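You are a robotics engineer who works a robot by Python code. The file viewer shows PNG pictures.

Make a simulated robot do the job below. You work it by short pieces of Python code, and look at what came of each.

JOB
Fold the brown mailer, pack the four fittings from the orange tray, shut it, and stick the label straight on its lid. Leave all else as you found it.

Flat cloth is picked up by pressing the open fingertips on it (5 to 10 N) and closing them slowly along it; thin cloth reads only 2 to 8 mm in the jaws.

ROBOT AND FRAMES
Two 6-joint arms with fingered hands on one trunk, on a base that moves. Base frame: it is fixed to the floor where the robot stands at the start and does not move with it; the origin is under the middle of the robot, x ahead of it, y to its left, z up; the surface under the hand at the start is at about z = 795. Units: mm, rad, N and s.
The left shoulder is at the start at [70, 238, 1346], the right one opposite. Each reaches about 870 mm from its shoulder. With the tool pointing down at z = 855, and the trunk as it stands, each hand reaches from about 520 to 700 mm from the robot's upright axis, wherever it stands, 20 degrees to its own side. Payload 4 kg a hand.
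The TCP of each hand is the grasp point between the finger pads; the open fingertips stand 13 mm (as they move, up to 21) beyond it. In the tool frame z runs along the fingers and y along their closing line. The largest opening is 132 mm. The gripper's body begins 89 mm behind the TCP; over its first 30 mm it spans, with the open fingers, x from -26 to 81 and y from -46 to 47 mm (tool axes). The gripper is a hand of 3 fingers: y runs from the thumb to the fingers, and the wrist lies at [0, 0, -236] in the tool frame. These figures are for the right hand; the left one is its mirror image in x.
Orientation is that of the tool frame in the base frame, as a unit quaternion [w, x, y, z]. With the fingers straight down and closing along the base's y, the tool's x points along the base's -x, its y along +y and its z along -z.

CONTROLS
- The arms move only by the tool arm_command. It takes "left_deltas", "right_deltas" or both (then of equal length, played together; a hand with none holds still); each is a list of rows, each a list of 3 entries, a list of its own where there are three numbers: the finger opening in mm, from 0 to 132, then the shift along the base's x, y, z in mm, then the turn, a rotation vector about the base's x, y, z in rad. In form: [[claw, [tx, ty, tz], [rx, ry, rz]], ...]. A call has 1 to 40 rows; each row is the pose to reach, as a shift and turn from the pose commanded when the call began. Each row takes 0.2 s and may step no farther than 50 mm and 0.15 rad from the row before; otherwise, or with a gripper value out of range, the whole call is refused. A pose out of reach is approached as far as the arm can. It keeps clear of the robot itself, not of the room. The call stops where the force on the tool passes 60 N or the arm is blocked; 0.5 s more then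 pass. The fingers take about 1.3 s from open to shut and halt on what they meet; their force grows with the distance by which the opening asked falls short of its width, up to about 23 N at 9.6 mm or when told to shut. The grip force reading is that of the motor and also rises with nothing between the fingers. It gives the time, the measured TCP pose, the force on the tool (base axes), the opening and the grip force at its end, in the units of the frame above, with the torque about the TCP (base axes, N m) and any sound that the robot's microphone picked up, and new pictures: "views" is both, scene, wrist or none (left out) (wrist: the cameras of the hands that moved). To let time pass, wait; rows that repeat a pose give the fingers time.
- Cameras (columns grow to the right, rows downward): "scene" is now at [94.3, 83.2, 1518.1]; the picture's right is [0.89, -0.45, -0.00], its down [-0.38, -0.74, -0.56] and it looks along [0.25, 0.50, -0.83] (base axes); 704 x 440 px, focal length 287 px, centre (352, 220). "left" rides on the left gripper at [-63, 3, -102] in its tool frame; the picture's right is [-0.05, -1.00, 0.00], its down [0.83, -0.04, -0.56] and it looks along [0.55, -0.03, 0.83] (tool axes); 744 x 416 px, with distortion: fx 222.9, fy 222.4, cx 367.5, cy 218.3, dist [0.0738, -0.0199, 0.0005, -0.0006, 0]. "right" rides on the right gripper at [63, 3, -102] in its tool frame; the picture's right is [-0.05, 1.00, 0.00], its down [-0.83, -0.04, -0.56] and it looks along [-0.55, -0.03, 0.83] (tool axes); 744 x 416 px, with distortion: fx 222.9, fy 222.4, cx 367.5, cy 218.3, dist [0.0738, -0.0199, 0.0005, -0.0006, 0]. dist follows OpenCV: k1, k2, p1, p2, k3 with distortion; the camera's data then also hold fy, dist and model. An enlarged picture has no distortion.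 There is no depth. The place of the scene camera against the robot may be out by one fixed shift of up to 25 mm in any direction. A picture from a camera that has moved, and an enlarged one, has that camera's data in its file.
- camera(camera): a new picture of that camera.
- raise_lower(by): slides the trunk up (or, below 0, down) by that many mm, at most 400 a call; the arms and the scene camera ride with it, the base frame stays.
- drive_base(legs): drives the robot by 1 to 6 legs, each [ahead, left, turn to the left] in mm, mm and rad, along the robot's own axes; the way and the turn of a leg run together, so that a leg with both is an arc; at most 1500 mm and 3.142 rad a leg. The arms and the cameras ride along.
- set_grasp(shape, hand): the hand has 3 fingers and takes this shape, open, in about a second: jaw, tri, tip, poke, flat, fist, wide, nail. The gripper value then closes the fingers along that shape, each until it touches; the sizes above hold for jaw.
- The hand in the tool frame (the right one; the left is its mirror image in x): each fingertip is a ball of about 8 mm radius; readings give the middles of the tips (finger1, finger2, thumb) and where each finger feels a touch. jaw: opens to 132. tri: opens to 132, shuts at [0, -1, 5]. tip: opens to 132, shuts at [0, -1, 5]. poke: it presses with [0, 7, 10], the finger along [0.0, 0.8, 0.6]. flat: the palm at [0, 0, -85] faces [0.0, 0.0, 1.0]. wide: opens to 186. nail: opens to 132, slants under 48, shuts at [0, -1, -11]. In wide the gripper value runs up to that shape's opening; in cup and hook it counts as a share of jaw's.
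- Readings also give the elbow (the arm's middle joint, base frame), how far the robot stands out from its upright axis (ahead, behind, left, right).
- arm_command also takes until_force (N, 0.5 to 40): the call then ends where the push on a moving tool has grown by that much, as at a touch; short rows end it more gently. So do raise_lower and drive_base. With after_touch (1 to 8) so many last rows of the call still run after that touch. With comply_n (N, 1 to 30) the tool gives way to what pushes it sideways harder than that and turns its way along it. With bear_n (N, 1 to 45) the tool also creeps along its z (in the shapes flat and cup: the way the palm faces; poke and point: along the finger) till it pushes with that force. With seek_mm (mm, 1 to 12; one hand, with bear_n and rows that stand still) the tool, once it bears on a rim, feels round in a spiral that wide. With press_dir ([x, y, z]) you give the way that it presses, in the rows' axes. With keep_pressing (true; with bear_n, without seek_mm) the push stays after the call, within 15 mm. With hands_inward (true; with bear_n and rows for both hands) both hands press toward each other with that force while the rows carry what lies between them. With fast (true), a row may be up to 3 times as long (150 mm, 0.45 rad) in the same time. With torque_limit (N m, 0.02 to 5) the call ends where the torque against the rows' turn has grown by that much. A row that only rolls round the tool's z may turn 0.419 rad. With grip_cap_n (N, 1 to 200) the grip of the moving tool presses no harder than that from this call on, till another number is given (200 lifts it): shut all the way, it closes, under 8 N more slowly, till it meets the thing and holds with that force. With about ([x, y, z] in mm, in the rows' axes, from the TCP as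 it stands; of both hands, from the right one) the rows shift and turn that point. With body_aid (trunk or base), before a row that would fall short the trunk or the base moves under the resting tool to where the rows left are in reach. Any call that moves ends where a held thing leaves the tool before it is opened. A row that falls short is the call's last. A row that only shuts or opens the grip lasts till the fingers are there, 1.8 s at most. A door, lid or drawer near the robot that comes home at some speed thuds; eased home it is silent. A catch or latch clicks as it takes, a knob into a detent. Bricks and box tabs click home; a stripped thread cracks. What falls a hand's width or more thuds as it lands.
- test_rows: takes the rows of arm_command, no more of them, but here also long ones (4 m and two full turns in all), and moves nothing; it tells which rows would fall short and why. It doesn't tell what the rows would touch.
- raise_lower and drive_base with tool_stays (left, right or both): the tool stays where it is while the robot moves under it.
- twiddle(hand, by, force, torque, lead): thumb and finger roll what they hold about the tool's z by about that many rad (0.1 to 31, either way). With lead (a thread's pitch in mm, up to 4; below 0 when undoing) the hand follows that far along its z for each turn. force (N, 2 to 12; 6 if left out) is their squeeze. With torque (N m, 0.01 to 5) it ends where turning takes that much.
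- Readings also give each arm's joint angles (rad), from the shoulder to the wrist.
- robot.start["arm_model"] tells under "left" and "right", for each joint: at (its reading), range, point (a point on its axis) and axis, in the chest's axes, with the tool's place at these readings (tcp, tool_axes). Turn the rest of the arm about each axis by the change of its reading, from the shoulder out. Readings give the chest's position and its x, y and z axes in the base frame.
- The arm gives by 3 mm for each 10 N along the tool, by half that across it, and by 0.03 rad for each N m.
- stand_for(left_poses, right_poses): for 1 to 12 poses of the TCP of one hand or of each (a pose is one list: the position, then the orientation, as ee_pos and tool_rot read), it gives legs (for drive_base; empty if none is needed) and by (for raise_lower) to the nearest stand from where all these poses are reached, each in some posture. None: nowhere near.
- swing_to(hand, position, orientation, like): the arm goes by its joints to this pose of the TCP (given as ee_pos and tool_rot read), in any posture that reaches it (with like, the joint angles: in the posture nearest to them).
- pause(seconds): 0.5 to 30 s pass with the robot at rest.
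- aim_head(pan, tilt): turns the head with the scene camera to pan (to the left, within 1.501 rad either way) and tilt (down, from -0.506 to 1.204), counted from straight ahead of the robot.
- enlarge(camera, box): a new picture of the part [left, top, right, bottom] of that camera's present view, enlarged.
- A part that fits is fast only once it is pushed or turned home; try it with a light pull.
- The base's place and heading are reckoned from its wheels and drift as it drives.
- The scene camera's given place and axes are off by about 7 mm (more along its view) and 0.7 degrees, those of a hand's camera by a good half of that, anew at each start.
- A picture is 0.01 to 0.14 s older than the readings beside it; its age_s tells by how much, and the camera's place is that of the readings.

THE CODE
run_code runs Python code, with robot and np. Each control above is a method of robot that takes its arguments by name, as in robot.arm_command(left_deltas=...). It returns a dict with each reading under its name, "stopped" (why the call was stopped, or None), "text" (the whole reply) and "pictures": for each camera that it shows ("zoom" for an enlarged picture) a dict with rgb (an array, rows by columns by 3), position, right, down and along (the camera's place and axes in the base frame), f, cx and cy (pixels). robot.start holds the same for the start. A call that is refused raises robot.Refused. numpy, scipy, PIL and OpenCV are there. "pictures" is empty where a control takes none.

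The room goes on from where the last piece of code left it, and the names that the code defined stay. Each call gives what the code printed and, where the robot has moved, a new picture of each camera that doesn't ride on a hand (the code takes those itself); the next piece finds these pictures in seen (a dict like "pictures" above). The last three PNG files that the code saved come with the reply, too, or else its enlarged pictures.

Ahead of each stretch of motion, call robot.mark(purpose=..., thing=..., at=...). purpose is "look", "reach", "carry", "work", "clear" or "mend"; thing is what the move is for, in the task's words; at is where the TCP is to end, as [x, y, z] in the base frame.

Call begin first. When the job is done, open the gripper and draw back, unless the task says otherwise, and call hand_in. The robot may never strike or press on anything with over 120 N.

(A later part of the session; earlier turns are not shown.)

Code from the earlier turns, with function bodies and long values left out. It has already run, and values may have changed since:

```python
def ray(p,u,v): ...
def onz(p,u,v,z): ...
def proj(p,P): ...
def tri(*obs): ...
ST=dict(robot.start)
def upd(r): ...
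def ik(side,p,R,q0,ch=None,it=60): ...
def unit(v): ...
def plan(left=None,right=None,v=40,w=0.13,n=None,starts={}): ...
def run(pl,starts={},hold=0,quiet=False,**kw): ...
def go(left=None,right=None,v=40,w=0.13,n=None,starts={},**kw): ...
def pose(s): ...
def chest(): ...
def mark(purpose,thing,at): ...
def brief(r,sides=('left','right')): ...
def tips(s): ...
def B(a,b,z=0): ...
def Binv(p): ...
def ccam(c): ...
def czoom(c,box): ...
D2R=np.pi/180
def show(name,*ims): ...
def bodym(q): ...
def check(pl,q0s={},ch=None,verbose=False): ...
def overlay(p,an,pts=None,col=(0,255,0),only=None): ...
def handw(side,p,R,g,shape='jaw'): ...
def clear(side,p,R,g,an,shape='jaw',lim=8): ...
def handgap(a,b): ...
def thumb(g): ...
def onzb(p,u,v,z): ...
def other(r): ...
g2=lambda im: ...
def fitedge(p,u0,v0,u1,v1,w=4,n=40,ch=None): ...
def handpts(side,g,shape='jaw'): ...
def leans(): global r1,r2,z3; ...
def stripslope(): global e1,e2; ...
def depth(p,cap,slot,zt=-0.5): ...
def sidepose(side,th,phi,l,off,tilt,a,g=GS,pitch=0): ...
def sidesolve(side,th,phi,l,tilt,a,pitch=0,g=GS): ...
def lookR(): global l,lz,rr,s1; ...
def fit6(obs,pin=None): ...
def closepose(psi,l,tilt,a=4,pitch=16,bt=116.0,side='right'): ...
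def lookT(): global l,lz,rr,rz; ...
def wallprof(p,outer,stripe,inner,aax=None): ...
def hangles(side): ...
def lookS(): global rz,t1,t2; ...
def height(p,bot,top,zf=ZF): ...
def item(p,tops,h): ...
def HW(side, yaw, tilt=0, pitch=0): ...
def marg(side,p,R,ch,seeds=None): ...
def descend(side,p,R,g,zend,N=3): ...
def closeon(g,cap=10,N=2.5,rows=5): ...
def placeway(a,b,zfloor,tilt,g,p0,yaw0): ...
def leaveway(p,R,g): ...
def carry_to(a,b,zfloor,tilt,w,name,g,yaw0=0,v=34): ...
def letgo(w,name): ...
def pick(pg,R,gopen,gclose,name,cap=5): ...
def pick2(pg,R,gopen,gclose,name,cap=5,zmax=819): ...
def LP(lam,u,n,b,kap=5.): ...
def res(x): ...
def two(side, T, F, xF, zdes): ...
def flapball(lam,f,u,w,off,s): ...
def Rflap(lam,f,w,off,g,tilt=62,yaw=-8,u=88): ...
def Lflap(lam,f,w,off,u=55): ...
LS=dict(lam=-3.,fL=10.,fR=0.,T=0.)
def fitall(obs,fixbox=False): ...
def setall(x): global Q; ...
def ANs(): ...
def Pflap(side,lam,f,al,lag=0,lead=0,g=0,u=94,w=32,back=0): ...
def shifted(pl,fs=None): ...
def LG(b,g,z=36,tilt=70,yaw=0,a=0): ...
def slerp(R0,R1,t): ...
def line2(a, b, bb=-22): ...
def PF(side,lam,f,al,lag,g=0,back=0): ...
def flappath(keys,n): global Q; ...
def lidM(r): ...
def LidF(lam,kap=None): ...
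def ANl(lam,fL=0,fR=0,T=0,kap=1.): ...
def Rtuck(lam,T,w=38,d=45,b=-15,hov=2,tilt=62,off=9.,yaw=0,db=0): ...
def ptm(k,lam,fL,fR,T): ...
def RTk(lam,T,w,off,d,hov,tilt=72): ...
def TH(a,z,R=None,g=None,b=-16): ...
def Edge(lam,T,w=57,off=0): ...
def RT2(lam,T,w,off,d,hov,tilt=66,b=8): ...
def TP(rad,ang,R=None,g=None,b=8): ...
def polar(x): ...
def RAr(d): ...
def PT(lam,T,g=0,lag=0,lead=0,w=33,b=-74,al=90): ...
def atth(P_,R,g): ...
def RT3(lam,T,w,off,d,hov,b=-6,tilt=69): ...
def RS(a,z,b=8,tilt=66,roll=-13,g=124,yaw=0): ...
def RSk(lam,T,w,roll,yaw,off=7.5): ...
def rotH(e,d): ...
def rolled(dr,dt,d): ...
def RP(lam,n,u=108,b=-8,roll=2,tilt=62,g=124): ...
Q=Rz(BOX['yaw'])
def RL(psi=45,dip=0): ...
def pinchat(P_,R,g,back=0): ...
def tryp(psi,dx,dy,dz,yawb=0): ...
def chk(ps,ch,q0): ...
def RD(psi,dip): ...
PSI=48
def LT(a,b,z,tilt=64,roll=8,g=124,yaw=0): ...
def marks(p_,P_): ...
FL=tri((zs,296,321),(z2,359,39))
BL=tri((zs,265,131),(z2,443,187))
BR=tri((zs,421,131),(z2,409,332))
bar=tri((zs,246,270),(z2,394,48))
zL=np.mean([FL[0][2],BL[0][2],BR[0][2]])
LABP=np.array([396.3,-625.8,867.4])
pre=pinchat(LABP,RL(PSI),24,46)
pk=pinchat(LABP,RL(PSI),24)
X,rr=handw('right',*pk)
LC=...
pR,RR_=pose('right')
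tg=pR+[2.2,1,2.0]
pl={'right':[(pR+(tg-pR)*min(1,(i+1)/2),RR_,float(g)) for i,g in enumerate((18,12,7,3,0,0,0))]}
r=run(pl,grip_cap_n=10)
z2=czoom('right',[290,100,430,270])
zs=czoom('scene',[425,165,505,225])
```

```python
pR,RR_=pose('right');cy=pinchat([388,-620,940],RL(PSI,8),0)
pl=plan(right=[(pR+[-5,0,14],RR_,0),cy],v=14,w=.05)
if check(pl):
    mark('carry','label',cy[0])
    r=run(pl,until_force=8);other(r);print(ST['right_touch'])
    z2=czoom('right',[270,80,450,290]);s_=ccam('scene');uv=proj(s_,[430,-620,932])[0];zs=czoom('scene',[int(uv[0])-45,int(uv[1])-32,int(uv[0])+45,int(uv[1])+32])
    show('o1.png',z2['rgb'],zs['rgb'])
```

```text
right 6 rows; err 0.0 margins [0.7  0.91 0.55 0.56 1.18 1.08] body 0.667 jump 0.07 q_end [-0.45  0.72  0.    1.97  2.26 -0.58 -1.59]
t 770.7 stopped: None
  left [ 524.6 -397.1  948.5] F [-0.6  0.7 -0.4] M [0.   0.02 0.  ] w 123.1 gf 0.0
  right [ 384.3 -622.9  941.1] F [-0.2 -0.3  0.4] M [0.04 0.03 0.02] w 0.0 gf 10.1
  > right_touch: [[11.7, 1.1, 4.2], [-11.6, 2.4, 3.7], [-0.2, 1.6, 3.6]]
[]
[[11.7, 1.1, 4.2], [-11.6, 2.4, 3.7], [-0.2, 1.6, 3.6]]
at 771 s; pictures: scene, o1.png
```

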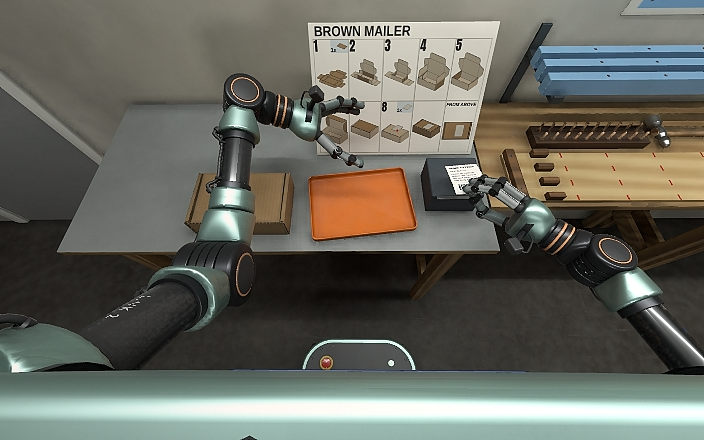

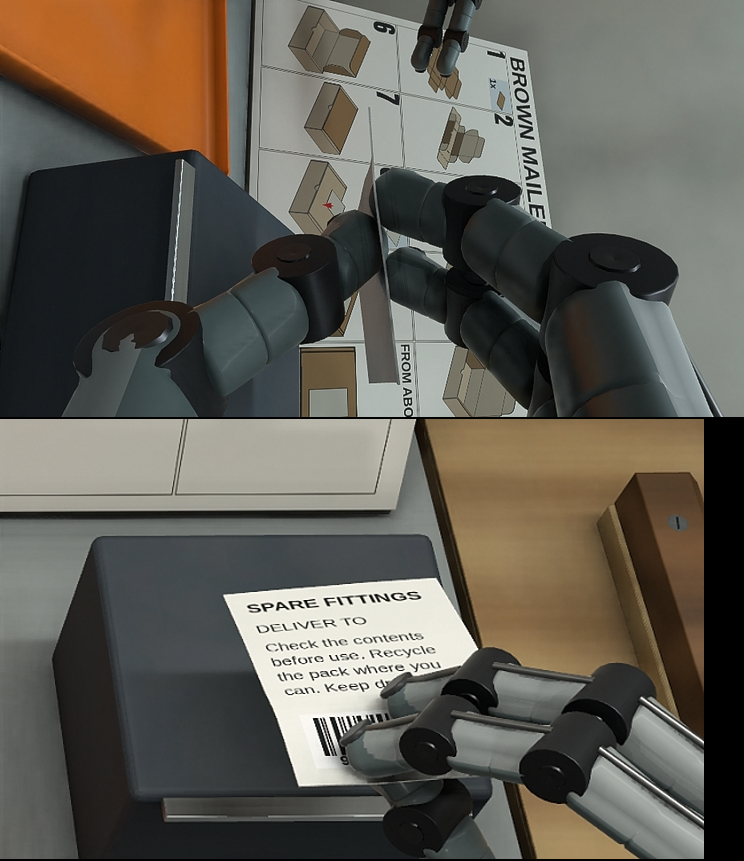

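```python
z3=czoom('right',[335,125,405,285]);show('o1.png',g2(z3['rgb']))
zs2=czoom('scene',[438,158,488,202]);show('o2.png',zs2['rgb'])
```

```text
at 771 s; pictures: o1.png, o2.png
```

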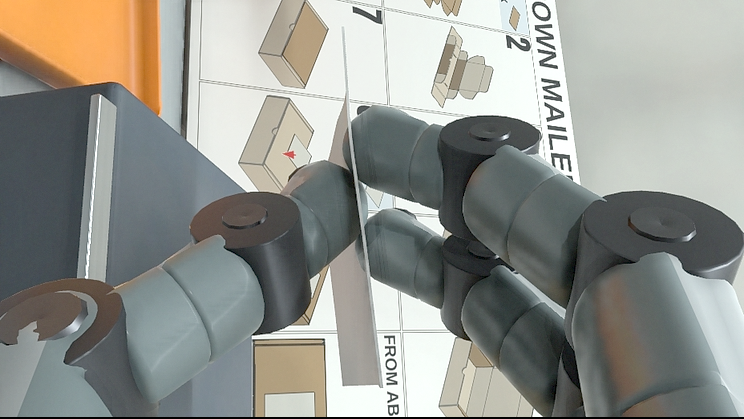

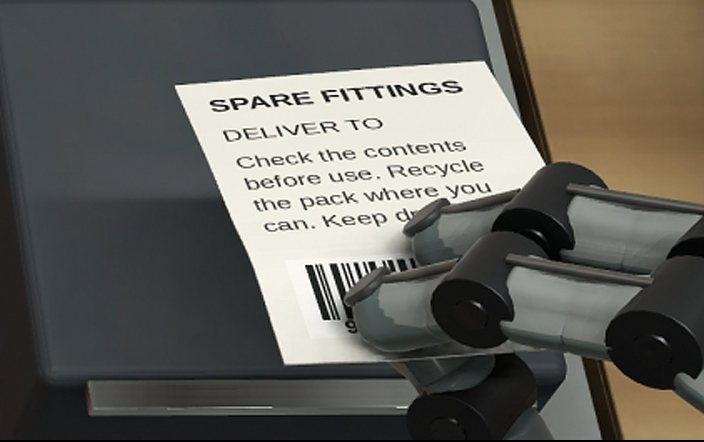

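```python
FL=tri((zs2,284,364),(z3,343,27));KL=tri((zs2,250,259),(z3,347,95));BR=tri((zs2,486,62),(z3,343,385))
for A in(FL,KL,BR): print(A[0].round(1),A[1])
# BL: on its ray, 66.4 from BR
o,d=ray(zs2,174,85);ts=np.linspace(400,800,8001);Pp=o+ts[:,None]*d
err=(np.linalg.norm(Pp-BR[0],axis=1)-66.4)**2+(np.linalg.norm(Pp-KL[0],axis=1)+np.linalg.norm(KL[0]-FL[0])-93)**2;BLp=Pp[err.argmin()];print(BLp.round(1),err.min(),proj(z3,BLp))
t1=KL[0]-FL[0];t2=BLp-KL[0];wv=BLp-BR[0]
for v in(t1,t2,wv): print(np.linalg.norm(v).round(1),np.degrees(np.arctan2(v[1],v[0])).round(1),np.degrees(np.arcsin(v[2]/np.linalg.norm(v))).round(1))
pR,RR_=pose('right');INH={k:RR_.T@(v-pR) for k,v in(('FL',FL[0]),('KL',KL[0]),('BL',BLp),('BR',BR[0]))};print(INH)
```

```text
[ 372.5 -589.3  941.7] [0.2, 0.2]
[ 400.6 -588.6  936.7] [0.2, 0.2]
[ 463.9 -655.5  919.7] [0.6, 0.6]
[ 461.4 -588.5  914.3] 0.8683516525862061 [[320.32 185.9 ]]
28.5 1.5 -10.2
64.8 0.1 -20.2
67.3 92.1 -4.6
{'FL': array([31.24, -0.9 , 17.03]), 'KL': array([10.62, -2.23, 36.67]), 'BL': array([-36.22, -16.42,  79.1 ]), 'BR': array([-82.48, -10.87,  30.56])}
at 771 s; pictures: none, as the robot has not moved
```

```python
mark('carry','label',pose('right')[0]+[0,303,0])
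r=upd(robot.drive_base(legs=[[0,303,0]]));brief(r);other(r);cp,cR=chest();print(cp,np.degrees(np.arctan2(cR[1,0],cR[0,0])).round(2))
p=czoom('scene',[305,150,435,255]);zl_=ccam('left');s_=ccam('scene');pR,RR_=pose('right')
LP4=np.array([pR+RR_@INH[k] for k in('FL','KL','BL','BR')]);uv=proj(s_,LP4.mean(0))[0];zs2=czoom('scene',[int(uv[0])-30,int(uv[1])-24,int(uv[0])+34,int(uv[1])+24])
show('o1.png',overlay(p,ANl(91.5,88,88,90),only=['lid','F','oL','oR']),overlay(zl_,ANl(91.5,88,88,90),only=['lid','F','oL','oR']),marks(zs2,LP4))
```

```text
t 772.6 stopped: None
  left [524.5 -84.3 948.1] F [-0.6  0.9  0.1] M [-0.01  0.   -0.03] w 123.1 gf 0.1
  right [ 383.6 -312.   942.5] F [ 0.3  0.5 -1. ] M [-0.04  0.02  0.  ] w 0.0 gf 9.7
  > right_touch: [[11.2, 1.0, 4.3], [-11.9, 2.3, 3.9], [0.0, 0.8, 3.8]]
[]
[ -61.7   -92.78 1260.6 ] -0.37
at 773 s; pictures: scene, o1.png
```

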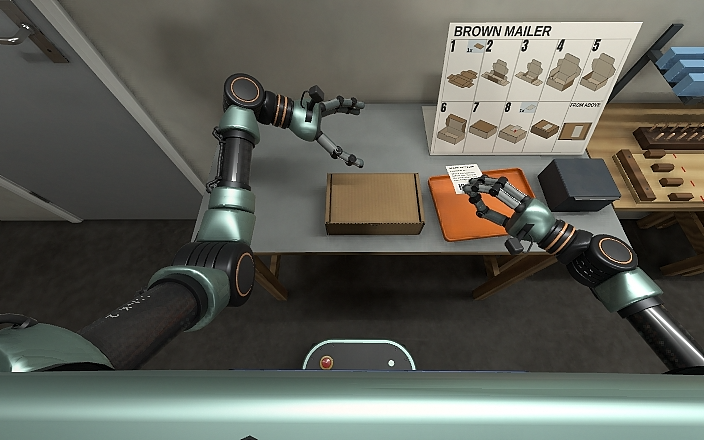

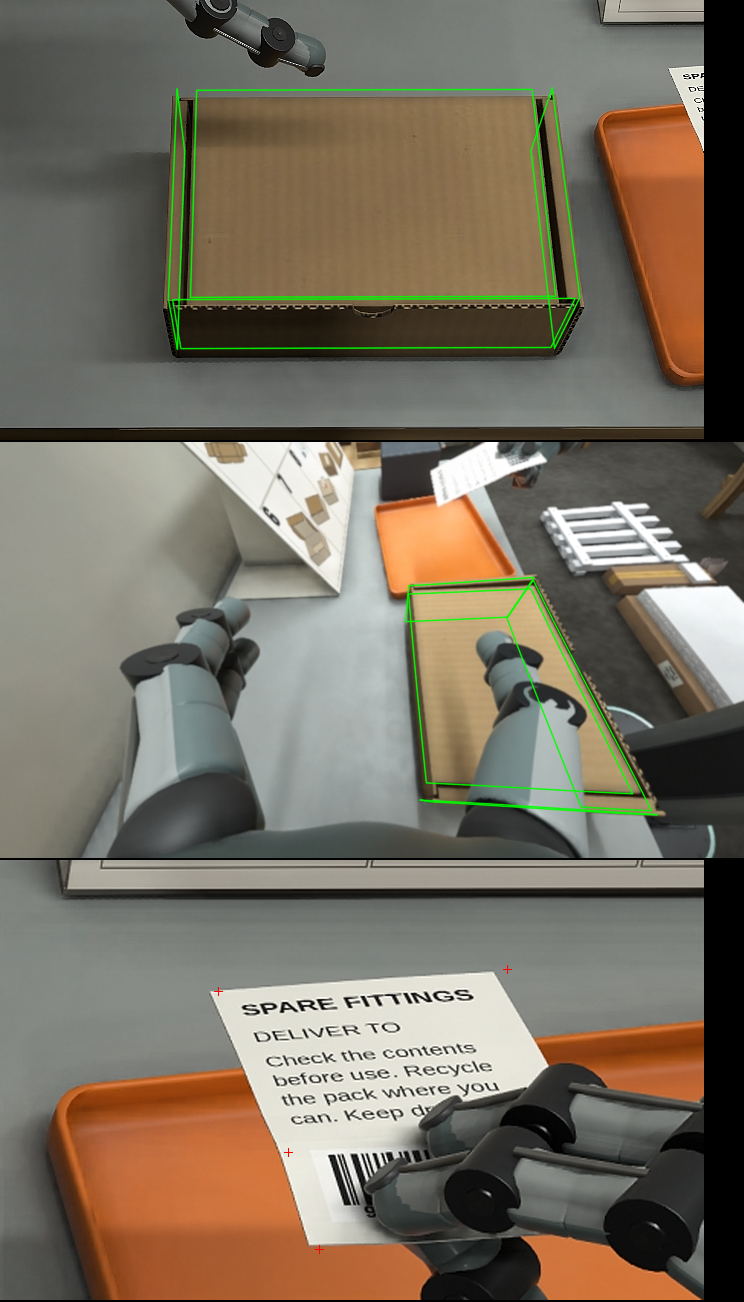

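```python
obs=[(p,165,307,('B',-67,109,62.5)),(p,583,307,('B',-67,-109,62.5)),(p,172,97,('B',67.5,109,63)),(p,552,97,('B',67.5,-109,63)),(p,176,356,('B',-67.5,107.5,-1.5)),(p,556,356,('B',-67.5,-107.5,-1.5))]
LS.update(lam=91.3,T=90);x=fitall(obs);setall(x)
zl2=czoom('left',[395,0,575,175]);show('o1.png',marks(zl2,LP4),overlay(p,ANs(),only=['lid','F','oL','oR']))
def labpose(delta,slope,arear=46.5,b=-20,zlid=62.3,lift=0):
    wv=unit(INH['BL']-INH['BR']);t=INH['KL']-INH['FL'];t=unit(t-wv*(t@wv));A=np.c_[t,wv,np.cross(t,wv)]
    tt=np.array([np.cos(delta*D2R),0,-np.sin(delta*D2R)]);Bm=np.c_[tt,[0,1,0],np.cross(tt,[0,1,0])]
    R=Q@Bm@A.T;hinge=INH['KL']-wv*33.2
    return (B(arear-65*np.cos(slope*D2R),b,zlid+lift+65*np.sin(slope*D2R))-R@hinge,R,0.)
q=np.array([-.38,-.17,0,2.07,.97,-1,-.9])
for de,sl in((25,35),(30,22),(35,15),(35,11),(42,10),(42,7)):
    x=labpose(de,sl)
    for _ in(0,1): q,e,mg,pts=ik('right',x[0],x[1],q)
    print(de,sl,Binv(x[0]).round(0),x[1][:,2].round(2),round(e,1),round(min(bodym(q),mg.min()),2),clear('right',*x,ANs(),lim=15),handgap(LT(34,-20,73),x))
```

```text
c [ 416.2 -122.2] yaw 0.007 lam,fL,fR,T [91.3 88.  88.  90. ] [0.9 0.5 0.9 2.2 1.5 0.9]
25 35 [-23. -21. 106.] [ 0.66  0.73 -0.21] 0.0 0.06 {'F': (6.9, 'thprox'), 'lid': (9.8, 'thprox'), 'T': (9.8, 'thprox')} 36.7
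30 22 [-30. -21.  94.] [ 0.63  0.73 -0.26] 0.0 0.06 {'F': (-0.1, 'thmid'), 'lid': (3.4, 'thmid'), 'T': (3.4, 'thmid')} 36.9
35 15 [-31. -21.  88.] [ 0.61  0.73 -0.32] 0.0 0.06 {'F': (-2.3, 'thmid'), 'lid': (1.0, 'thmid'), 'T': (1.0, 'thmid')} 36.8
35 11 [-32. -21.  84.] [ 0.61  0.73 -0.32] 0.0 0.06 {'F': (-6.6, 'thmid'), 'lid': (-3.1, 'thmid'), 'T': (-3.1, 'thmid')} 37.2
42 10 [-31. -21.  84.] [ 0.57  0.73 -0.39] 0.0 0.05 {'F': (-1.8, 'thmid'), 'lid': (1.5, 'thmid'), 'T': (1.7, 'thmid')} 36.2
42 7 [-32. -21.  81.] [ 0.57  0.73 -0.39] 0.0 0.05 {'F': (-5.1, 'thmid'), 'lid': (-1.9, 'thmid'), 'T': (-1.7, 'thmid')} 36.5
at 773 s; pictures: o1.png
```

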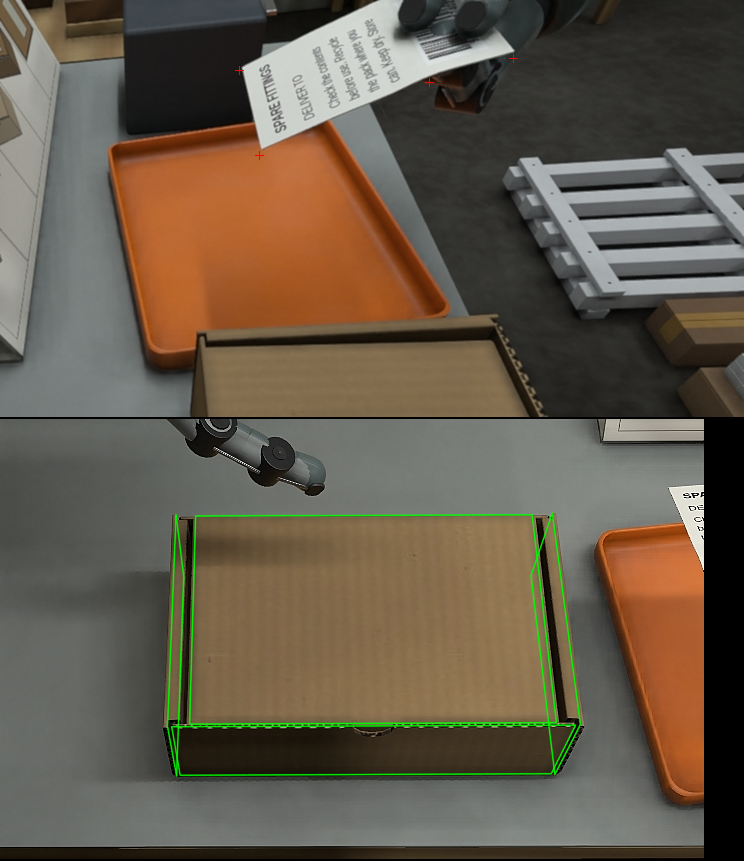

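```python
hv=labpose(26,36,lift=10);pl=plan(right=[(hv[0]+[0,-70,18],slerp(RR_,hv[1],.7),0),hv],v=28,w=.08)
print(min(handgap((*pose('left'),124),x) for x in pl['right']))
if check(pl):
    mark('carry','label',hv[0])
    r=run(pl);other(r)
    p=czoom('scene',[330,155,430,245]);zl2=czoom('left',[380,130,620,330]);z2=czoom('right',[270,80,450,290])
    show('o1.png',p['rgb'],zl2['rgb'],z2['rgb'])
```

```text
61.7
right 7 rows; err 0.0 margins [0.72 0.29 0.43 0.83 1.05 1.61] body 0.053 jump 0.28 q_end [-0.35 -0.11  0.    2.06  1.09 -0.96 -0.88]
t 774.6 stopped: None
  left [524.6 -89.2 947.4] F [-0.2 -0.5  0. ] M [ 0.05  0.02 -0.01] w 123.1 gf 0.1
  right [ 394.  -143.6  914.4] F [-0.1  0.4 -0.5] M [-0.   -0.01 -0.03] w 0.0 gf 9.6
  > right_touch: [[11.0, 1.5, 4.3], [-12.0, 2.1, 4.1], [-0.2, 1.2, 3.9]]
[]
at 775 s; pictures: scene, o1.png
```

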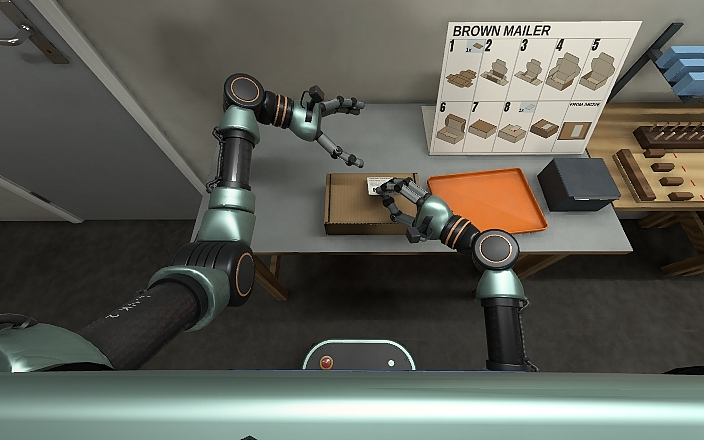

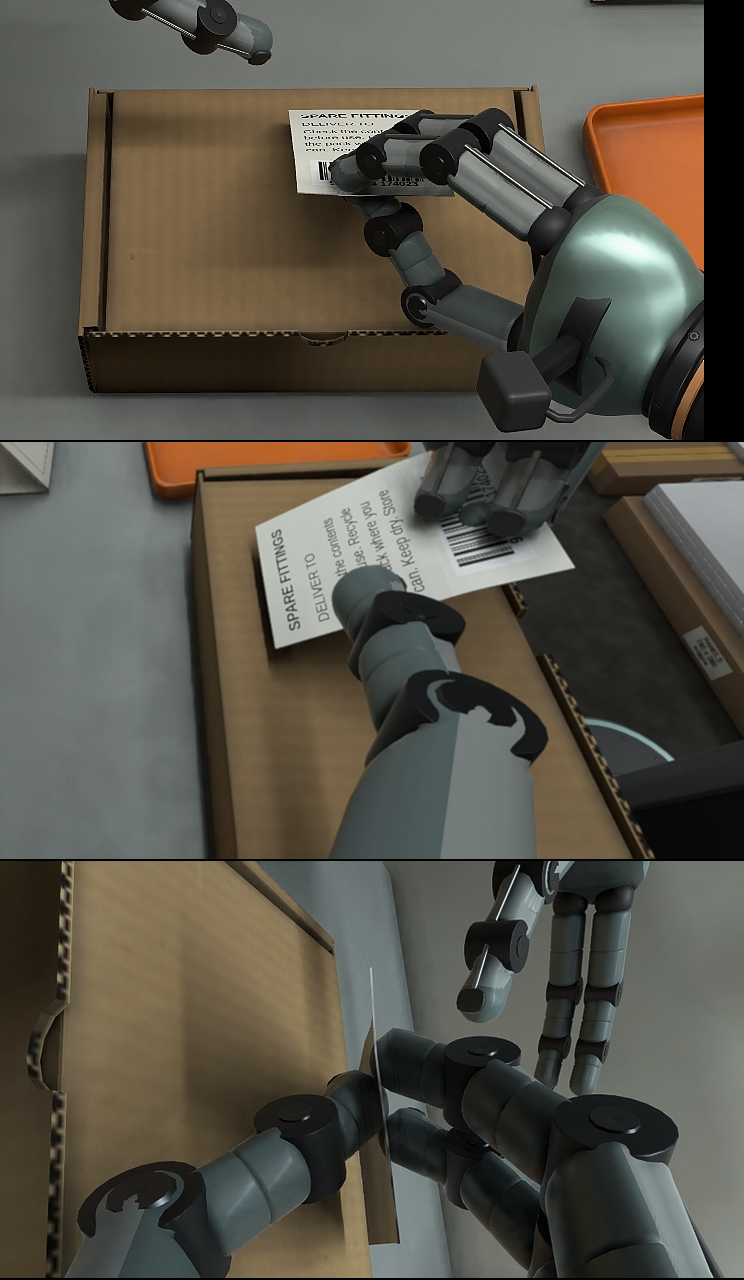

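```python
import inspect
p=czoom('scene',[330,155,430,245])
pl_=ccam('left');pr_=ccam('right')
show('o1.png',p['rgb'])
show('o2.png',pl_['rgb'],pr_['rgb'])
print(p['rgb'].shape, zl2['rgb'].shape, z2['rgb'].shape)
show('o3.png',zl2['rgb'],z2['rgb'])
print(pose('left')[0],pose('right')[0])
```

```text
(440, 704, 3) (417, 744, 3) (417, 744, 3)
[524.63 -89.22 947.4 ] [ 394.02 -143.59  914.4 ]
at 775 s; pictures: o1.png, o2.png, o3.png
```

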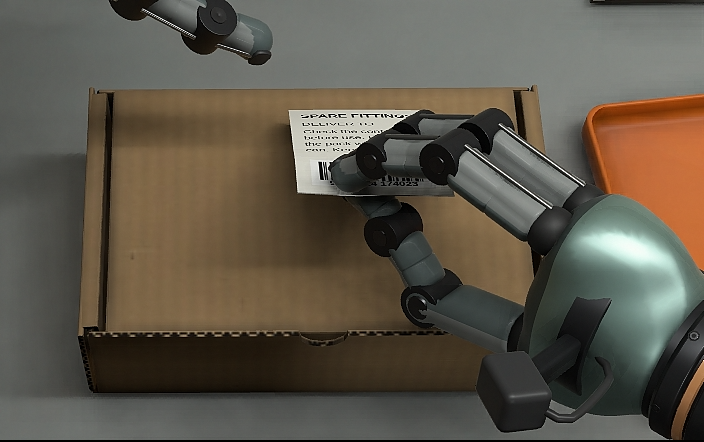

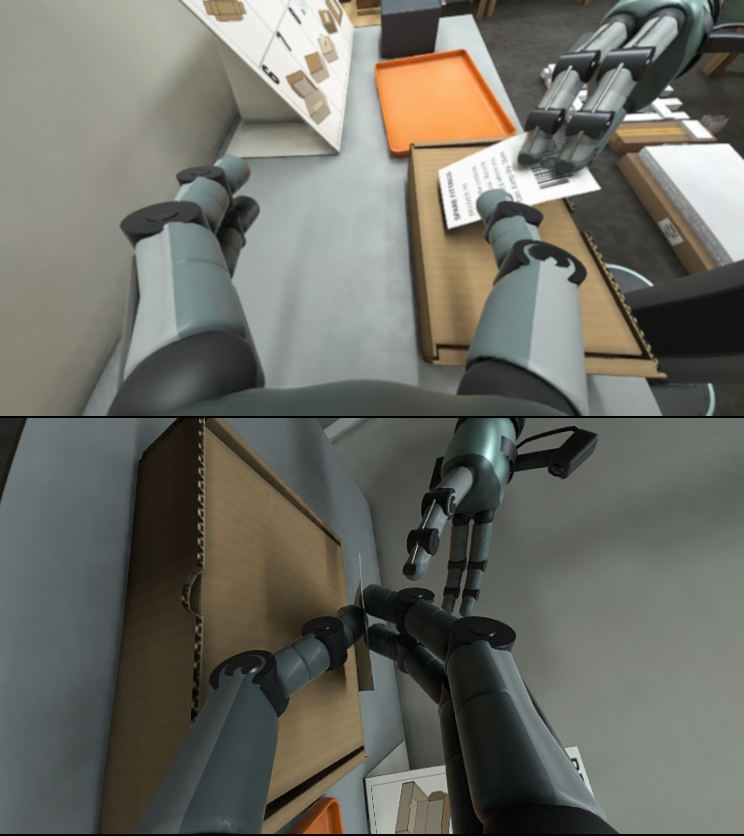

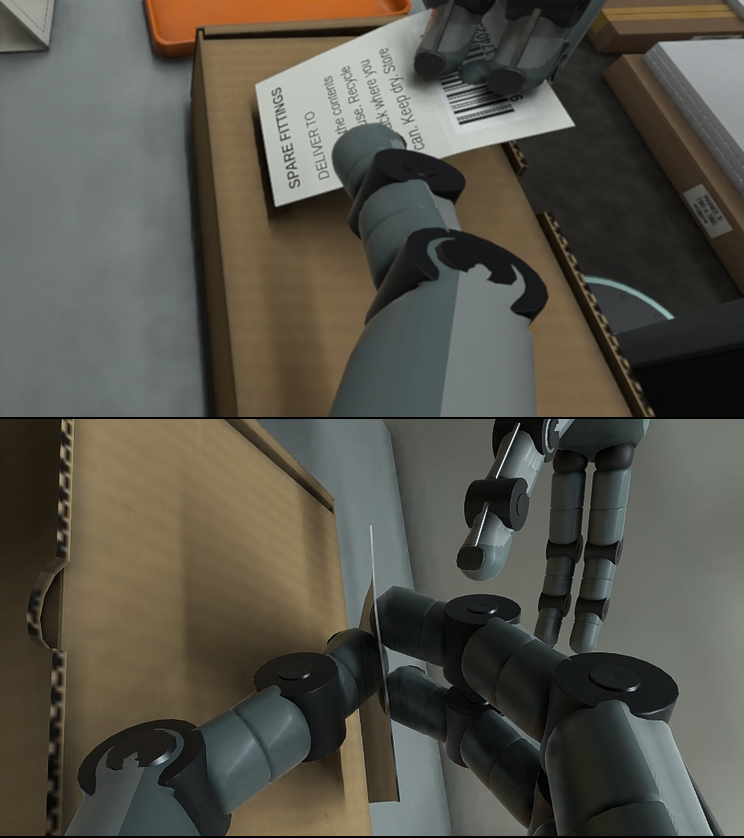

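```python
def edgeb(p,uv,z,w=4):
    e,res=fitedge(p,*uv,w=w);A=onzb(p,e[0],e[1],z);Bq=onzb(p,e[2],e[3],z);d=Bq-A
    return A.round(1),Bq.round(1),round(np.degrees(np.arctan2(d[0],-d[1])),2),round(res,2),np.round(e,1)
print('rear',edgeb(p,(120,89,510,90),62.5))
print('front',edgeb(p,(110,332,295,332),59.5,w=3))
print('bottom',edgeb(p,(100,392,470,392),-2))
print('lab far',edgeb(p,(293,110,412,110),72.3))
print('lab front',edgeb(p,(300,193,450,196),122))
print('lab left',edgeb(p,(290,114,297,190),100))
BL,e1=tri((p,289.3,110),(zl2,276,206));FL,e2=tri((p,297,193),(zl2,575,125))
print(Binv(BL),e1,Binv(FL),e2)
pr,Rr=pose('right')
for k,v in INH.items(): print(k,Binv(pr+Rr@v).round(1))
print('BR left cam',onzb(zl2,256,84,Binv(BL)[2]),onzb(zl2,276,206,Binv(BL)[2]))
print('box rear in left cam',onzb(zl2,201,40,62.5),onzb(zl2,234,400,62.5))
```

```text
rear (array([66.8, 92.9, 62.5]), array([ 66.6, -97.5,  62.5]), np.float64(-0.06), np.float64(0.2), array([120. ,  88.9, 510. ,  87.1]))
front (array([-64.2,  94.3,  59.5]), array([-64.3,  11.4,  59.5]), np.float64(-0.07), np.float64(0.18), array([110. , 332.2, 295. , 331.3]))
bottom (array([-66.5, 103.3,  -2. ]), array([-67. , -76.6,  -2. ]), np.float64(-0.14), np.float64(0.15), array([100. , 392.6, 470. , 391.4]))
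lab far (array([47.3,  9.5, 72.3]), array([ 43.9, -46.8,  72.3]), np.float64(-3.5), np.float64(1.26), array([293. , 109.1, 412. , 114.5]))
lab front (array([-30.9,  11.3, 122. ]), array([-32.5, -51.4, 122. ]), np.float64(-1.42), np.float64(0.39), array([300. , 193.6, 450. , 195.9]))
lab left (array([ 24.9,  13.4, 100. ]), array([-15.3,  10.8, 100. ]), np.float64(-86.21), np.float64(0.2), array([288.7, 114.1, 297.4, 190. ]))
[44.93 10.05 76.5 ] [1.7, 1.7] [-31.95  10.8  126.05] [2.2, 2.2]
FL [-31.5  12.6 122.6]
KL [ -5.9  12.7 110.1]
BL [46.4 12.4 71.9]
BR [ 46.4 -54.9  71.6]
BR left cam [ 44.74 -57.54  76.5 ] [45.43  8.26 76.5 ]
box rear in left cam [  66.05 -103.98   62.5 ] [67.98 79.41 62.5 ]
at 775 s; pictures: none, as the robot has not moved
```

```python
p6=czoom('scene',[350,170,410,205])
zl3=czoom('left',[420,120,620,240])
show('o1.png',p6['rgb'],zl3['rgb'])
print(p6['rgb'].shape,zl3['rgb'].shape)
```

```text
(440, 704, 3) (417, 744, 3)
at 775 s; pictures: o1.png
```

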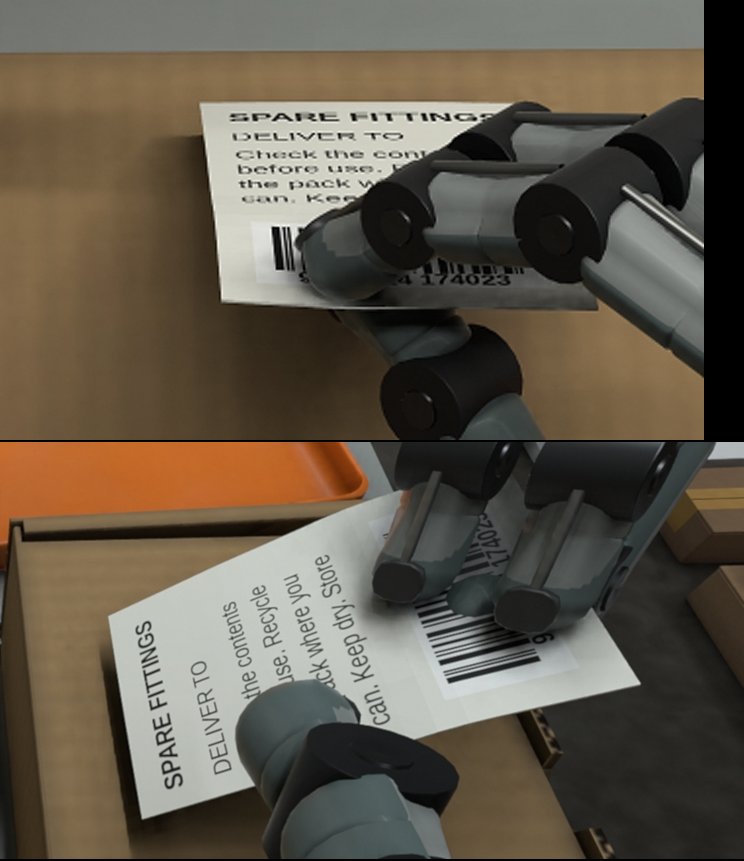

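```python
ea,ra=fitedge(p6,206,102,480,104,w=3);eb,rb=fitedge(zl3,109,182,141,370,w=4);print(ea,ra,eb,rb)
A1=line2((p6,*ea),(zl3,*eb),10);A2=line2((p6,*ea),(zl3,*eb),-55);print(A1,A2,np.degrees(np.arctan2(*(A2-A1)[[0]],65)),np.degrees(np.arctan2(*(A2-A1)[[2]],65)))
print(edgeb(p6,(20,54,690,50),62.5))
print(edgeb(p6,(206,102,480,104),75,w=3))
print(edgeb(p6,(226,302,590,309),124,w=3))
print(tri((p6,200.5,102),(zl3,142,376)),Binv(tri((p6,200.5,102),(zl3,142,376))[0]))
print(tri((p6,222,302),(zl3,640,242)),Binv(tri((p6,222,302),(zl3,640,242))[0]))
for dl,sl,li in((26,36,10),(26,36,0),(30,25,0),(38,16,0),(42,13,0),(42,10,0)):
    P=labpose(dl,sl,lift=li);print(dl,sl,P[0].round(1),clear('right',*P,ANs(),shape='wide',lim=12),marg('right',P[0],P[1],None)[0])
```

```text
(np.float64(206.00539776706216), np.float64(101.26050591248492), np.float64(480.0182307169785), np.float64(101.50239177394789)) 0.10295408501043785 (np.float64(108.36884046168453), np.float64(182.1074314107771), np.float64(139.92248043488502), np.float64(370.1834075855515)) 0.1363637224976258
[45.36 10.   74.78] [ 44.93 -55.    74.67] -0.381574481323014 -0.09524671227096045
(array([66.4, 47.2, 62.5]), array([ 66.5, -89.1,  62.5]), np.float64(0.04), np.float64(0.14), array([ 20. ,  52.2, 690. ,  48. ]))
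(array([45.2, 10.6, 75. ]), array([ 44.8, -43.4,  75. ]), np.float64(-0.45), np.float64(0.1), array([206. , 101.3, 480. , 101.5]))
(array([-32.2,  11.7, 124. ]), array([-34.1, -51.5, 124. ]), np.float64(-1.67), np.float64(0.35), array([226. , 303.6, 590. , 310.6]))
(array([ 461.16, -111.68,  874.61]), [1.9, 1.9]) [45.07 10.16 76.61]
(array([ 384.13, -111.79,  923.85]), [2.1, 2.1]) [-31.95  10.61 125.85]
26 36 [ 393.8 -143.1  915. ] {} 0.03607867161958227
26 36 [ 393.8 -143.1  905. ] {'F': (8.8, 'thprox'), 'lid': (11.7, 'thprox'), 'T': (11.7, 'thprox')} 0.04161970617503376
30 25 [ 388.  -143.1  895.3] {'F': (2.4, 'thprox'), 'lid': (6.3, 'thmid'), 'T': (6.3, 'thmid')} 0.04035949492622036
38 16 [ 385.6 -143.1  887.9] {'F': (1.5, 'thmid'), 'lid': (4.7, 'thmid'), 'T': (4.7, 'thmid')} 0.03612310792967241
42 13 [ 385.5 -143.1  885.6] {'F': (1.6, 'thmid'), 'lid': (4.8, 'thmid'), 'T': (5.0, 'thmid')} 0.03436173218265551
42 10 [ 384.8 -143.1  882.3] {'F': (-1.8, 'thmid'), 'lid': (1.5, 'thmid'), 'T': (1.7, 'thmid')} 0.03593189617755789
at 775 s; pictures: none, as the robot has not moved
```

```python
Rw=[labpose(28,31,b=-18,lift=0),labpose(32,23,b=-18),labpose(38,16,b=-18),labpose(42,13,b=-18)]
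Lw=[LT(36,5,118),LT(35,-12,96),LT(35,-18,82)]
pl=plan(left=Lw,right=Rw,n=9)
print(check(pl))
import types
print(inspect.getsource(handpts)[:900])
for a,b_ in zip(pl['left'],pl['right']):
    Xa,ra=handw('left',*a,'wide');Xb,rb=handw('right',*b_,'wide')
    gap=(np.linalg.norm(Xa[:,None]-Xb[None],axis=2)-ra[:,None]-rb[None]).min()
    print(a[0].round(1),b_[0].round(1),round(gap,1),clear('left',*a,ANs(),shape='wide',lim=14),clear('right',*b_,ANs(),shape='wide',lim=6))
```

```text
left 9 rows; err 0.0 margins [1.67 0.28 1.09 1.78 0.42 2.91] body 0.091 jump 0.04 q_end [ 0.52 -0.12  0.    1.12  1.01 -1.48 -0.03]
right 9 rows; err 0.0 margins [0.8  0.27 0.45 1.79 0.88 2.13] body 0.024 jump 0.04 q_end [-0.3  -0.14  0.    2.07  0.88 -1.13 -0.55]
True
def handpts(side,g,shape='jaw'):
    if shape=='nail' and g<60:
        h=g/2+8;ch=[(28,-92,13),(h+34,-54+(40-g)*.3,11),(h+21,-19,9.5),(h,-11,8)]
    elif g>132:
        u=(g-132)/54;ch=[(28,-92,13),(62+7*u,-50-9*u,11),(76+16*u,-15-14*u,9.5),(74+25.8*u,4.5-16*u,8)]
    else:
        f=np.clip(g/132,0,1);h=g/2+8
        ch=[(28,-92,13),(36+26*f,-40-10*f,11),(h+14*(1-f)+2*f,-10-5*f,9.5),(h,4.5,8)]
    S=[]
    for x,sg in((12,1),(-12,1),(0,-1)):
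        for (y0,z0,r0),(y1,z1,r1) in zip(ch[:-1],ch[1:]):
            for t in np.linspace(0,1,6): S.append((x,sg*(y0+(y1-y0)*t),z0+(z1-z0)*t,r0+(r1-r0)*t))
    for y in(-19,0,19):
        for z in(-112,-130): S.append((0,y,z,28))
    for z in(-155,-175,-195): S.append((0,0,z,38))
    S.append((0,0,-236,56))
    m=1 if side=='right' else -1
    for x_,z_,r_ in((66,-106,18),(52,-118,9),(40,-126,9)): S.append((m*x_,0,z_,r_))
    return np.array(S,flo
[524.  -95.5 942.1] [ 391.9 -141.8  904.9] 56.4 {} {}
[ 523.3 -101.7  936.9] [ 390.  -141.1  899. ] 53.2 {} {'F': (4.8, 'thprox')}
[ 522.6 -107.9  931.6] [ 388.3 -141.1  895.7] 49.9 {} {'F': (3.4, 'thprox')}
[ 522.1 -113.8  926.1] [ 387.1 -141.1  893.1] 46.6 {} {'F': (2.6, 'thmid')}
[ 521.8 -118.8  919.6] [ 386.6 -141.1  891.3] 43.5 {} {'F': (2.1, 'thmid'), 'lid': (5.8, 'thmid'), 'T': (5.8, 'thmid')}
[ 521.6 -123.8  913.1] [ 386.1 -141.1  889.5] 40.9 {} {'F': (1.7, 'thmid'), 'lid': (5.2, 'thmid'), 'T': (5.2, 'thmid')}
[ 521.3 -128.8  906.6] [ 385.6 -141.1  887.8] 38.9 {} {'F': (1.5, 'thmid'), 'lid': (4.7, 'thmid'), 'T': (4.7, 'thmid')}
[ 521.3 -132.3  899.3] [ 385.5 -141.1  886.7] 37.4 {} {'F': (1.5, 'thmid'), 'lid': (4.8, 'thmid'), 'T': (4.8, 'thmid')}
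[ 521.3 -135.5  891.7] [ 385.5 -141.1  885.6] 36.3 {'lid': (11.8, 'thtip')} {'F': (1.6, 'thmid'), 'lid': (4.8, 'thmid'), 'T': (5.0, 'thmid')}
at 775 s; pictures: none, as the robot has not moved
```

```python
Rw=[labpose(28,31,b=-18,lift=0.5),labpose(32,24,b=-18),labpose(38,17,b=-18),labpose(41,14,b=-18)]
pl=plan(left=Lw,right=Rw,n=9);assert check(pl)
mark('carry','label',Rw[-1][0])
r=run(pl,until_force=4,grip_cap_n=10)
p=czoom('scene',[330,155,430,245]);zl=czoom('left',[400,90,660,290]);zr=czoom('right',[200,60,520,300])
show('o1.png',p['rgb']);show('o2.png',zl['rgb'],zr['rgb'])
```

```text
left 9 rows; err 0.0 margins [1.67 0.28 1.09 1.78 0.42 2.91] body 0.091 jump 0.04 q_end [ 0.52 -0.12  0.    1.12  1.01 -1.48 -0.03]
right 9 rows; err 0.0 margins [0.8  0.27 0.45 1.79 0.89 2.13] body 0.024 jump 0.04 q_end [-0.31 -0.14  0.    2.07  0.89 -1.11 -0.57]
t 778.2 stopped: None
  left [ 519.8 -135.6  891. ] F [-0.5 -0.3  0. ] M [-0.03  0.03  0.01] w 123.1 gf 0.0
  right [ 385.4 -142.8  886.9] F [ 0.7 -0.6 -0.5] M [ 0.01 -0.02  0.01] w 0.0 gf 9.8
  > right_touch: [[11.8, 0.8, 4.5], [-12.3, 2.3, 4.3], [0.3, 1.4, 3.6]]
at 778 s; pictures: scene, o1.png, o2.png
```

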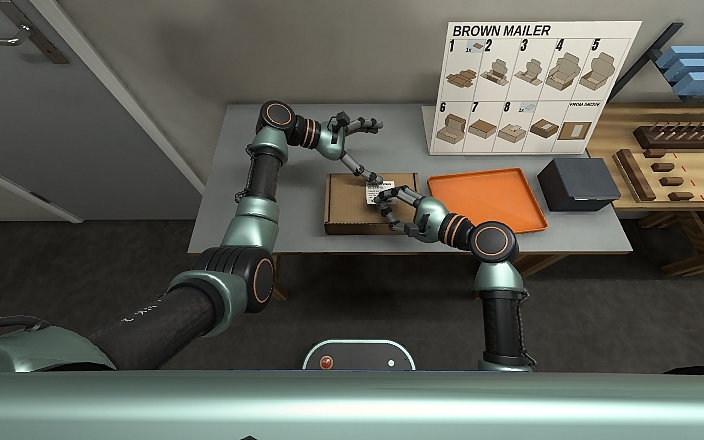

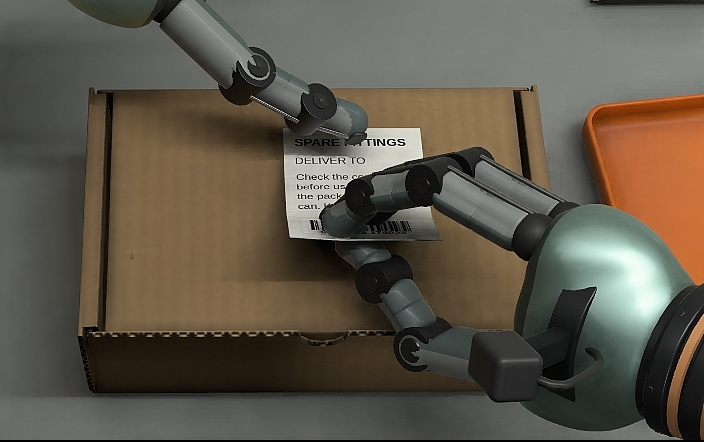

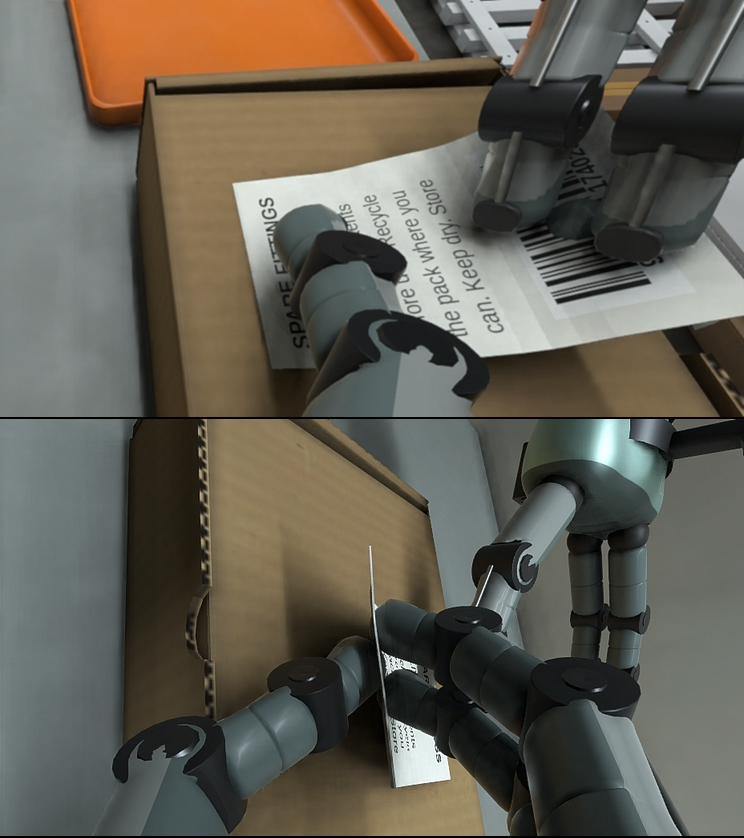

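```python
p6=czoom('scene',[350,170,410,205])
show('o1.png',p6['rgb'])
print(edgeb(p6,(20,54,150,52),62.5),edgeb(p6,(450,50,690,48),62.5))
print(onzb(p,283,128,62.5),onzb(p,420,127.5,62.5))
print(onzb(zl,272,369,62.5),onzb(zl,233,184,62.5))
print(tips('left'), [Binv(t).round(1) for t in tips('left')])
```

```text
(array([66.5, 47.6, 62.5]), array([66.2, 21.1, 62.5]), np.float64(-0.79), np.float64(1.86), array([ 20. ,  52.1, 150. ,  52.9])) (array([ 66.6, -39.9,  62.5]), array([ 66.6, -88.8,  62.5]), np.float64(0.01), np.float64(0.2), array([450. ,  49.4, 690. ,  48. ]))
[43.36 14.32 62.5 ] [ 43.22 -51.53  62.5 ]
[44.5  10.22 62.5 ] [ 44.06 -55.93  62.5 ]
[[ 587.96 -144.71  908.95]
 [ 590.95 -134.26  888.  ]
 [ 450.26 -140.61  879.75]] [array([171.6, -23.8, 110.9]), array([174.7, -13.4,  90. ]), array([ 34. , -18.7,  81.7])]
at 778 s; pictures: o1.png
```

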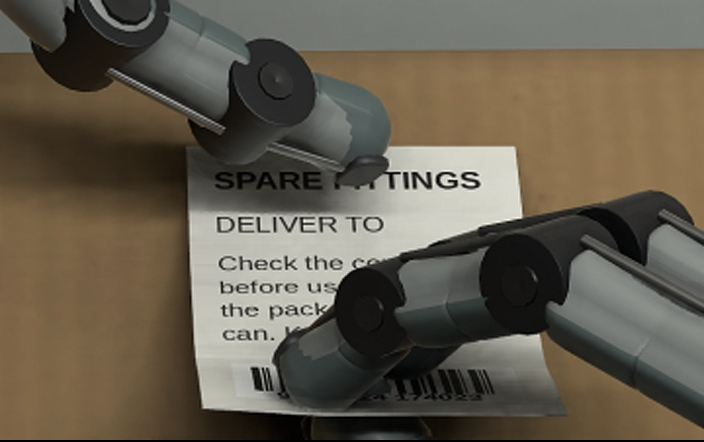

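```python
p0,R0=pose('left')
mark('work','label',p0+[0,0,-11])
r=go(left=[(p0+[0,-1,-13],R0,124)],n=4,until_force=3,grip_cap_n=200)
print([Binv(t).round(1) for t in tips('left')])
p=czoom('scene',[330,155,430,245]);zl=czoom('left',[400,90,660,290]);zr=czoom('right',[200,60,520,300])
show('o1.png',p['rgb']);show('o2.png',zl['rgb'],zr['rgb'])
```

```text
left 4 rows; err 0.0 margins [1.67 0.28 1.05 1.85 0.53 2.94] body 0.089 jump 0.04 q_end [ 0.52 -0.12  0.    1.09  1.01 -1.46 -0.06]
t 779.8 stopped: stopped in row 4 (left hand): the force on the tool changed by as much as was asked; the commanded pose now lies on the row's line, as far along as the tool got
  left [ 521.  -136.3  880.9] F [0.3 0.4 0.9] M [-0.    0.03  0.  ] w 123.1 gf 0.0
  right [ 385.6 -142.8  886.7] F [ 0.9  0.4 -1.5] M [ 0.   -0.03  0.03] w 0.0 gf 9.9
  > right_touch: [[10.7, 0.7, 3.8], [-11.6, 2.0, 3.5], [0.0, 0.8, 3.8]]
[array([172.8, -24.7, 100.6]), array([175.9, -14.3,  79.7]), array([ 35.1, -19.1,  71.8])]
at 780 s; pictures: scene, o1.png, o2.png
```

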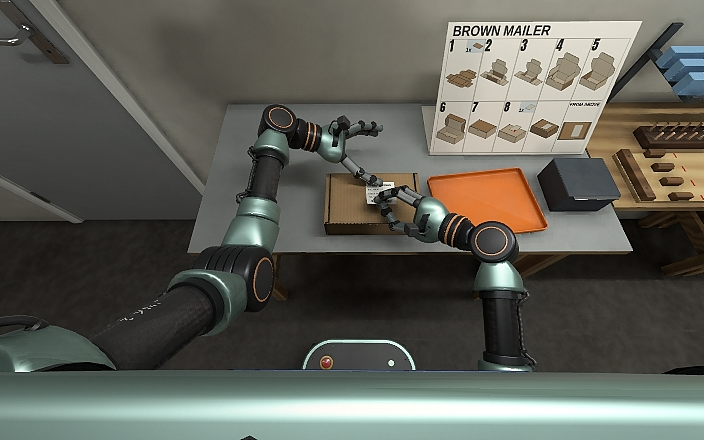

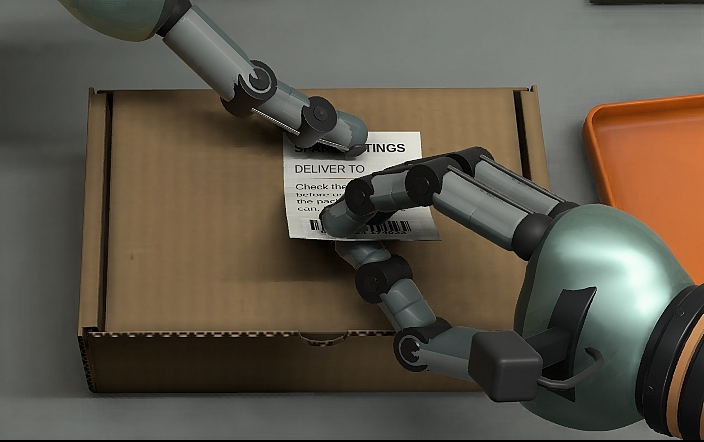

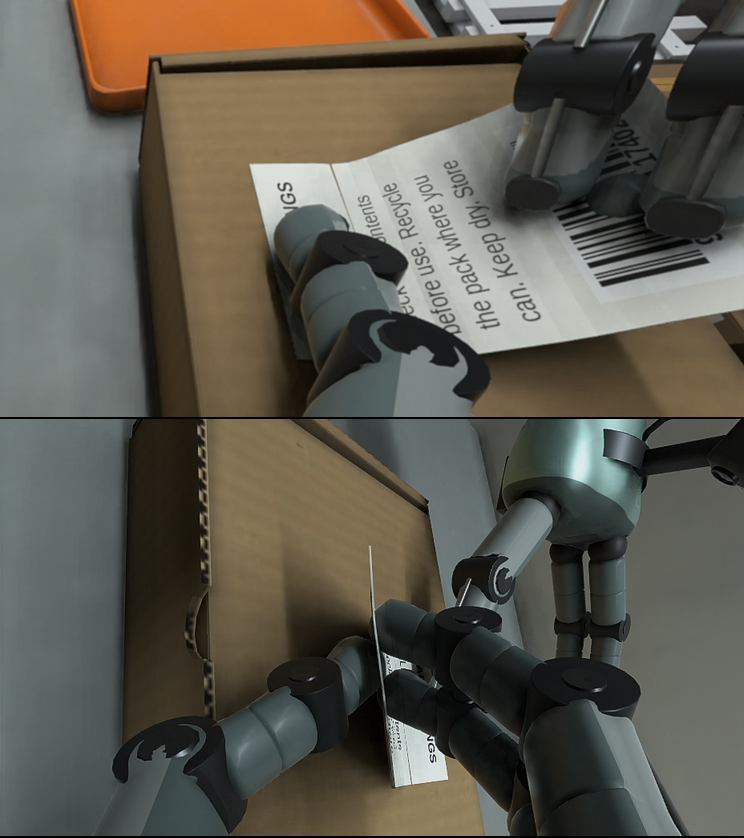

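```python
pr,Rr=pose('right');print(Rr.round(2),[Binv(t).round(1) for t in tips('right')])
yv=Rr[:,1];zv=Rr[:,2]
Rw2=[(pr+yv*10+[0,0,1],Rr,20.),(pr+yv*11+Q@np.array([-16,-4,2.]),Rr,22.),(pr+yv*12+Q@np.array([-34,-14,6.]),Rr,24.)]
for P in Rw2:
    print(P[0].round(1),clear('right',*P,ANs(),shape='wide',lim=10),marg('right',P[0],P[1],None)[0], Binv(P[0]+P[1]@thumb(P[2])).round(1))
for d in ([-34,-14,6],[-30,-40,20],[-25,-70,40],[-20,-100,70],[-10,-130,90]):
    P=(pr+yv*12+Q@np.array(d,float),Rr,60.)
    print(d,P[0].round(1),clear('right',*P,ANs(),shape='wide',lim=20),marg('right',P[0],P[1],None)[0])
for a in (33,12,-10,-36,-42):
    for yaw in (0,):
        P=LT(a,-20,70,yaw=yaw);print(a,yaw,P[0].round(1),clear('left',*P,ANs(),shape='wide',lim=14),round(marg('left',P[0],P[1],None)[0],3))
```

```text
[[-0.54  0.62  0.57]
 [ 0.68 -0.08  0.73]
 [ 0.49  0.78 -0.38]] [array([-29.3,  -8.5,  98.2]), array([-15.8, -25.4,  88. ]), array([-31.5, -17.7,  83.2])]
[ 391.8 -143.6  895.5] {'F': (7.1, 'thmid'), 'lid': (8.2, 'thmid'), 'T': (10.0, 'thmid')} 0.035530444994872123 [-33.8 -16.6  81. ]
[ 376.4 -147.8  897.3] {'F': (6.5, 'thmid'), 'lid': (9.8, 'thtip'), 'T': (9.8, 'thtip')} 0.05041429091498077 [-49.8 -20.6  82. ]
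[ 359.1 -158.   902.1] {} 0.10241943061982403 [-67.8 -30.6  86. ]
[-34, -14, 6] [ 359.1 -158.   902.1] {'F': (6.6, 'thtip'), 'lid': (11.1, 'thtip'), 'T': (11.1, 'thtip')} 0.10241943061982403
[-30, -40, 20] [ 363.3 -184.   916.1] {'F': (16.6, 'thtip')} 0.26468748681022486
[-25, -70, 40] [ 368.5 -214.   936.1] {} 0.27649759355877235
[-20, -100, 70] [ 373.8 -243.9  966.1] {} 0.23748373192363736
[-10, -130, 90] [ 384.  -273.9  986.1] {} 0.2524509504144161
33 0 [ 519.3 -137.5  879.7] {'lid': (-0.2, 'thtip')} 0.087
12 0 [ 498.3 -137.7  879.7] {'lid': (0.3, 'thtip')} 0.053
-10 0 [ 476.3 -137.9  879.7] {'lid': (0.8, 'thtip')} 0.019
-36 0 [ 450.3 -138.1  879.7] {'lid': (1.4, 'thtip')} 0.002
-42 0 [ 444.3 -138.1  879.7] {'lid': (1.5, 'thtip')} -0.001
at 780 s; pictures: none, as the robot has not moved
```

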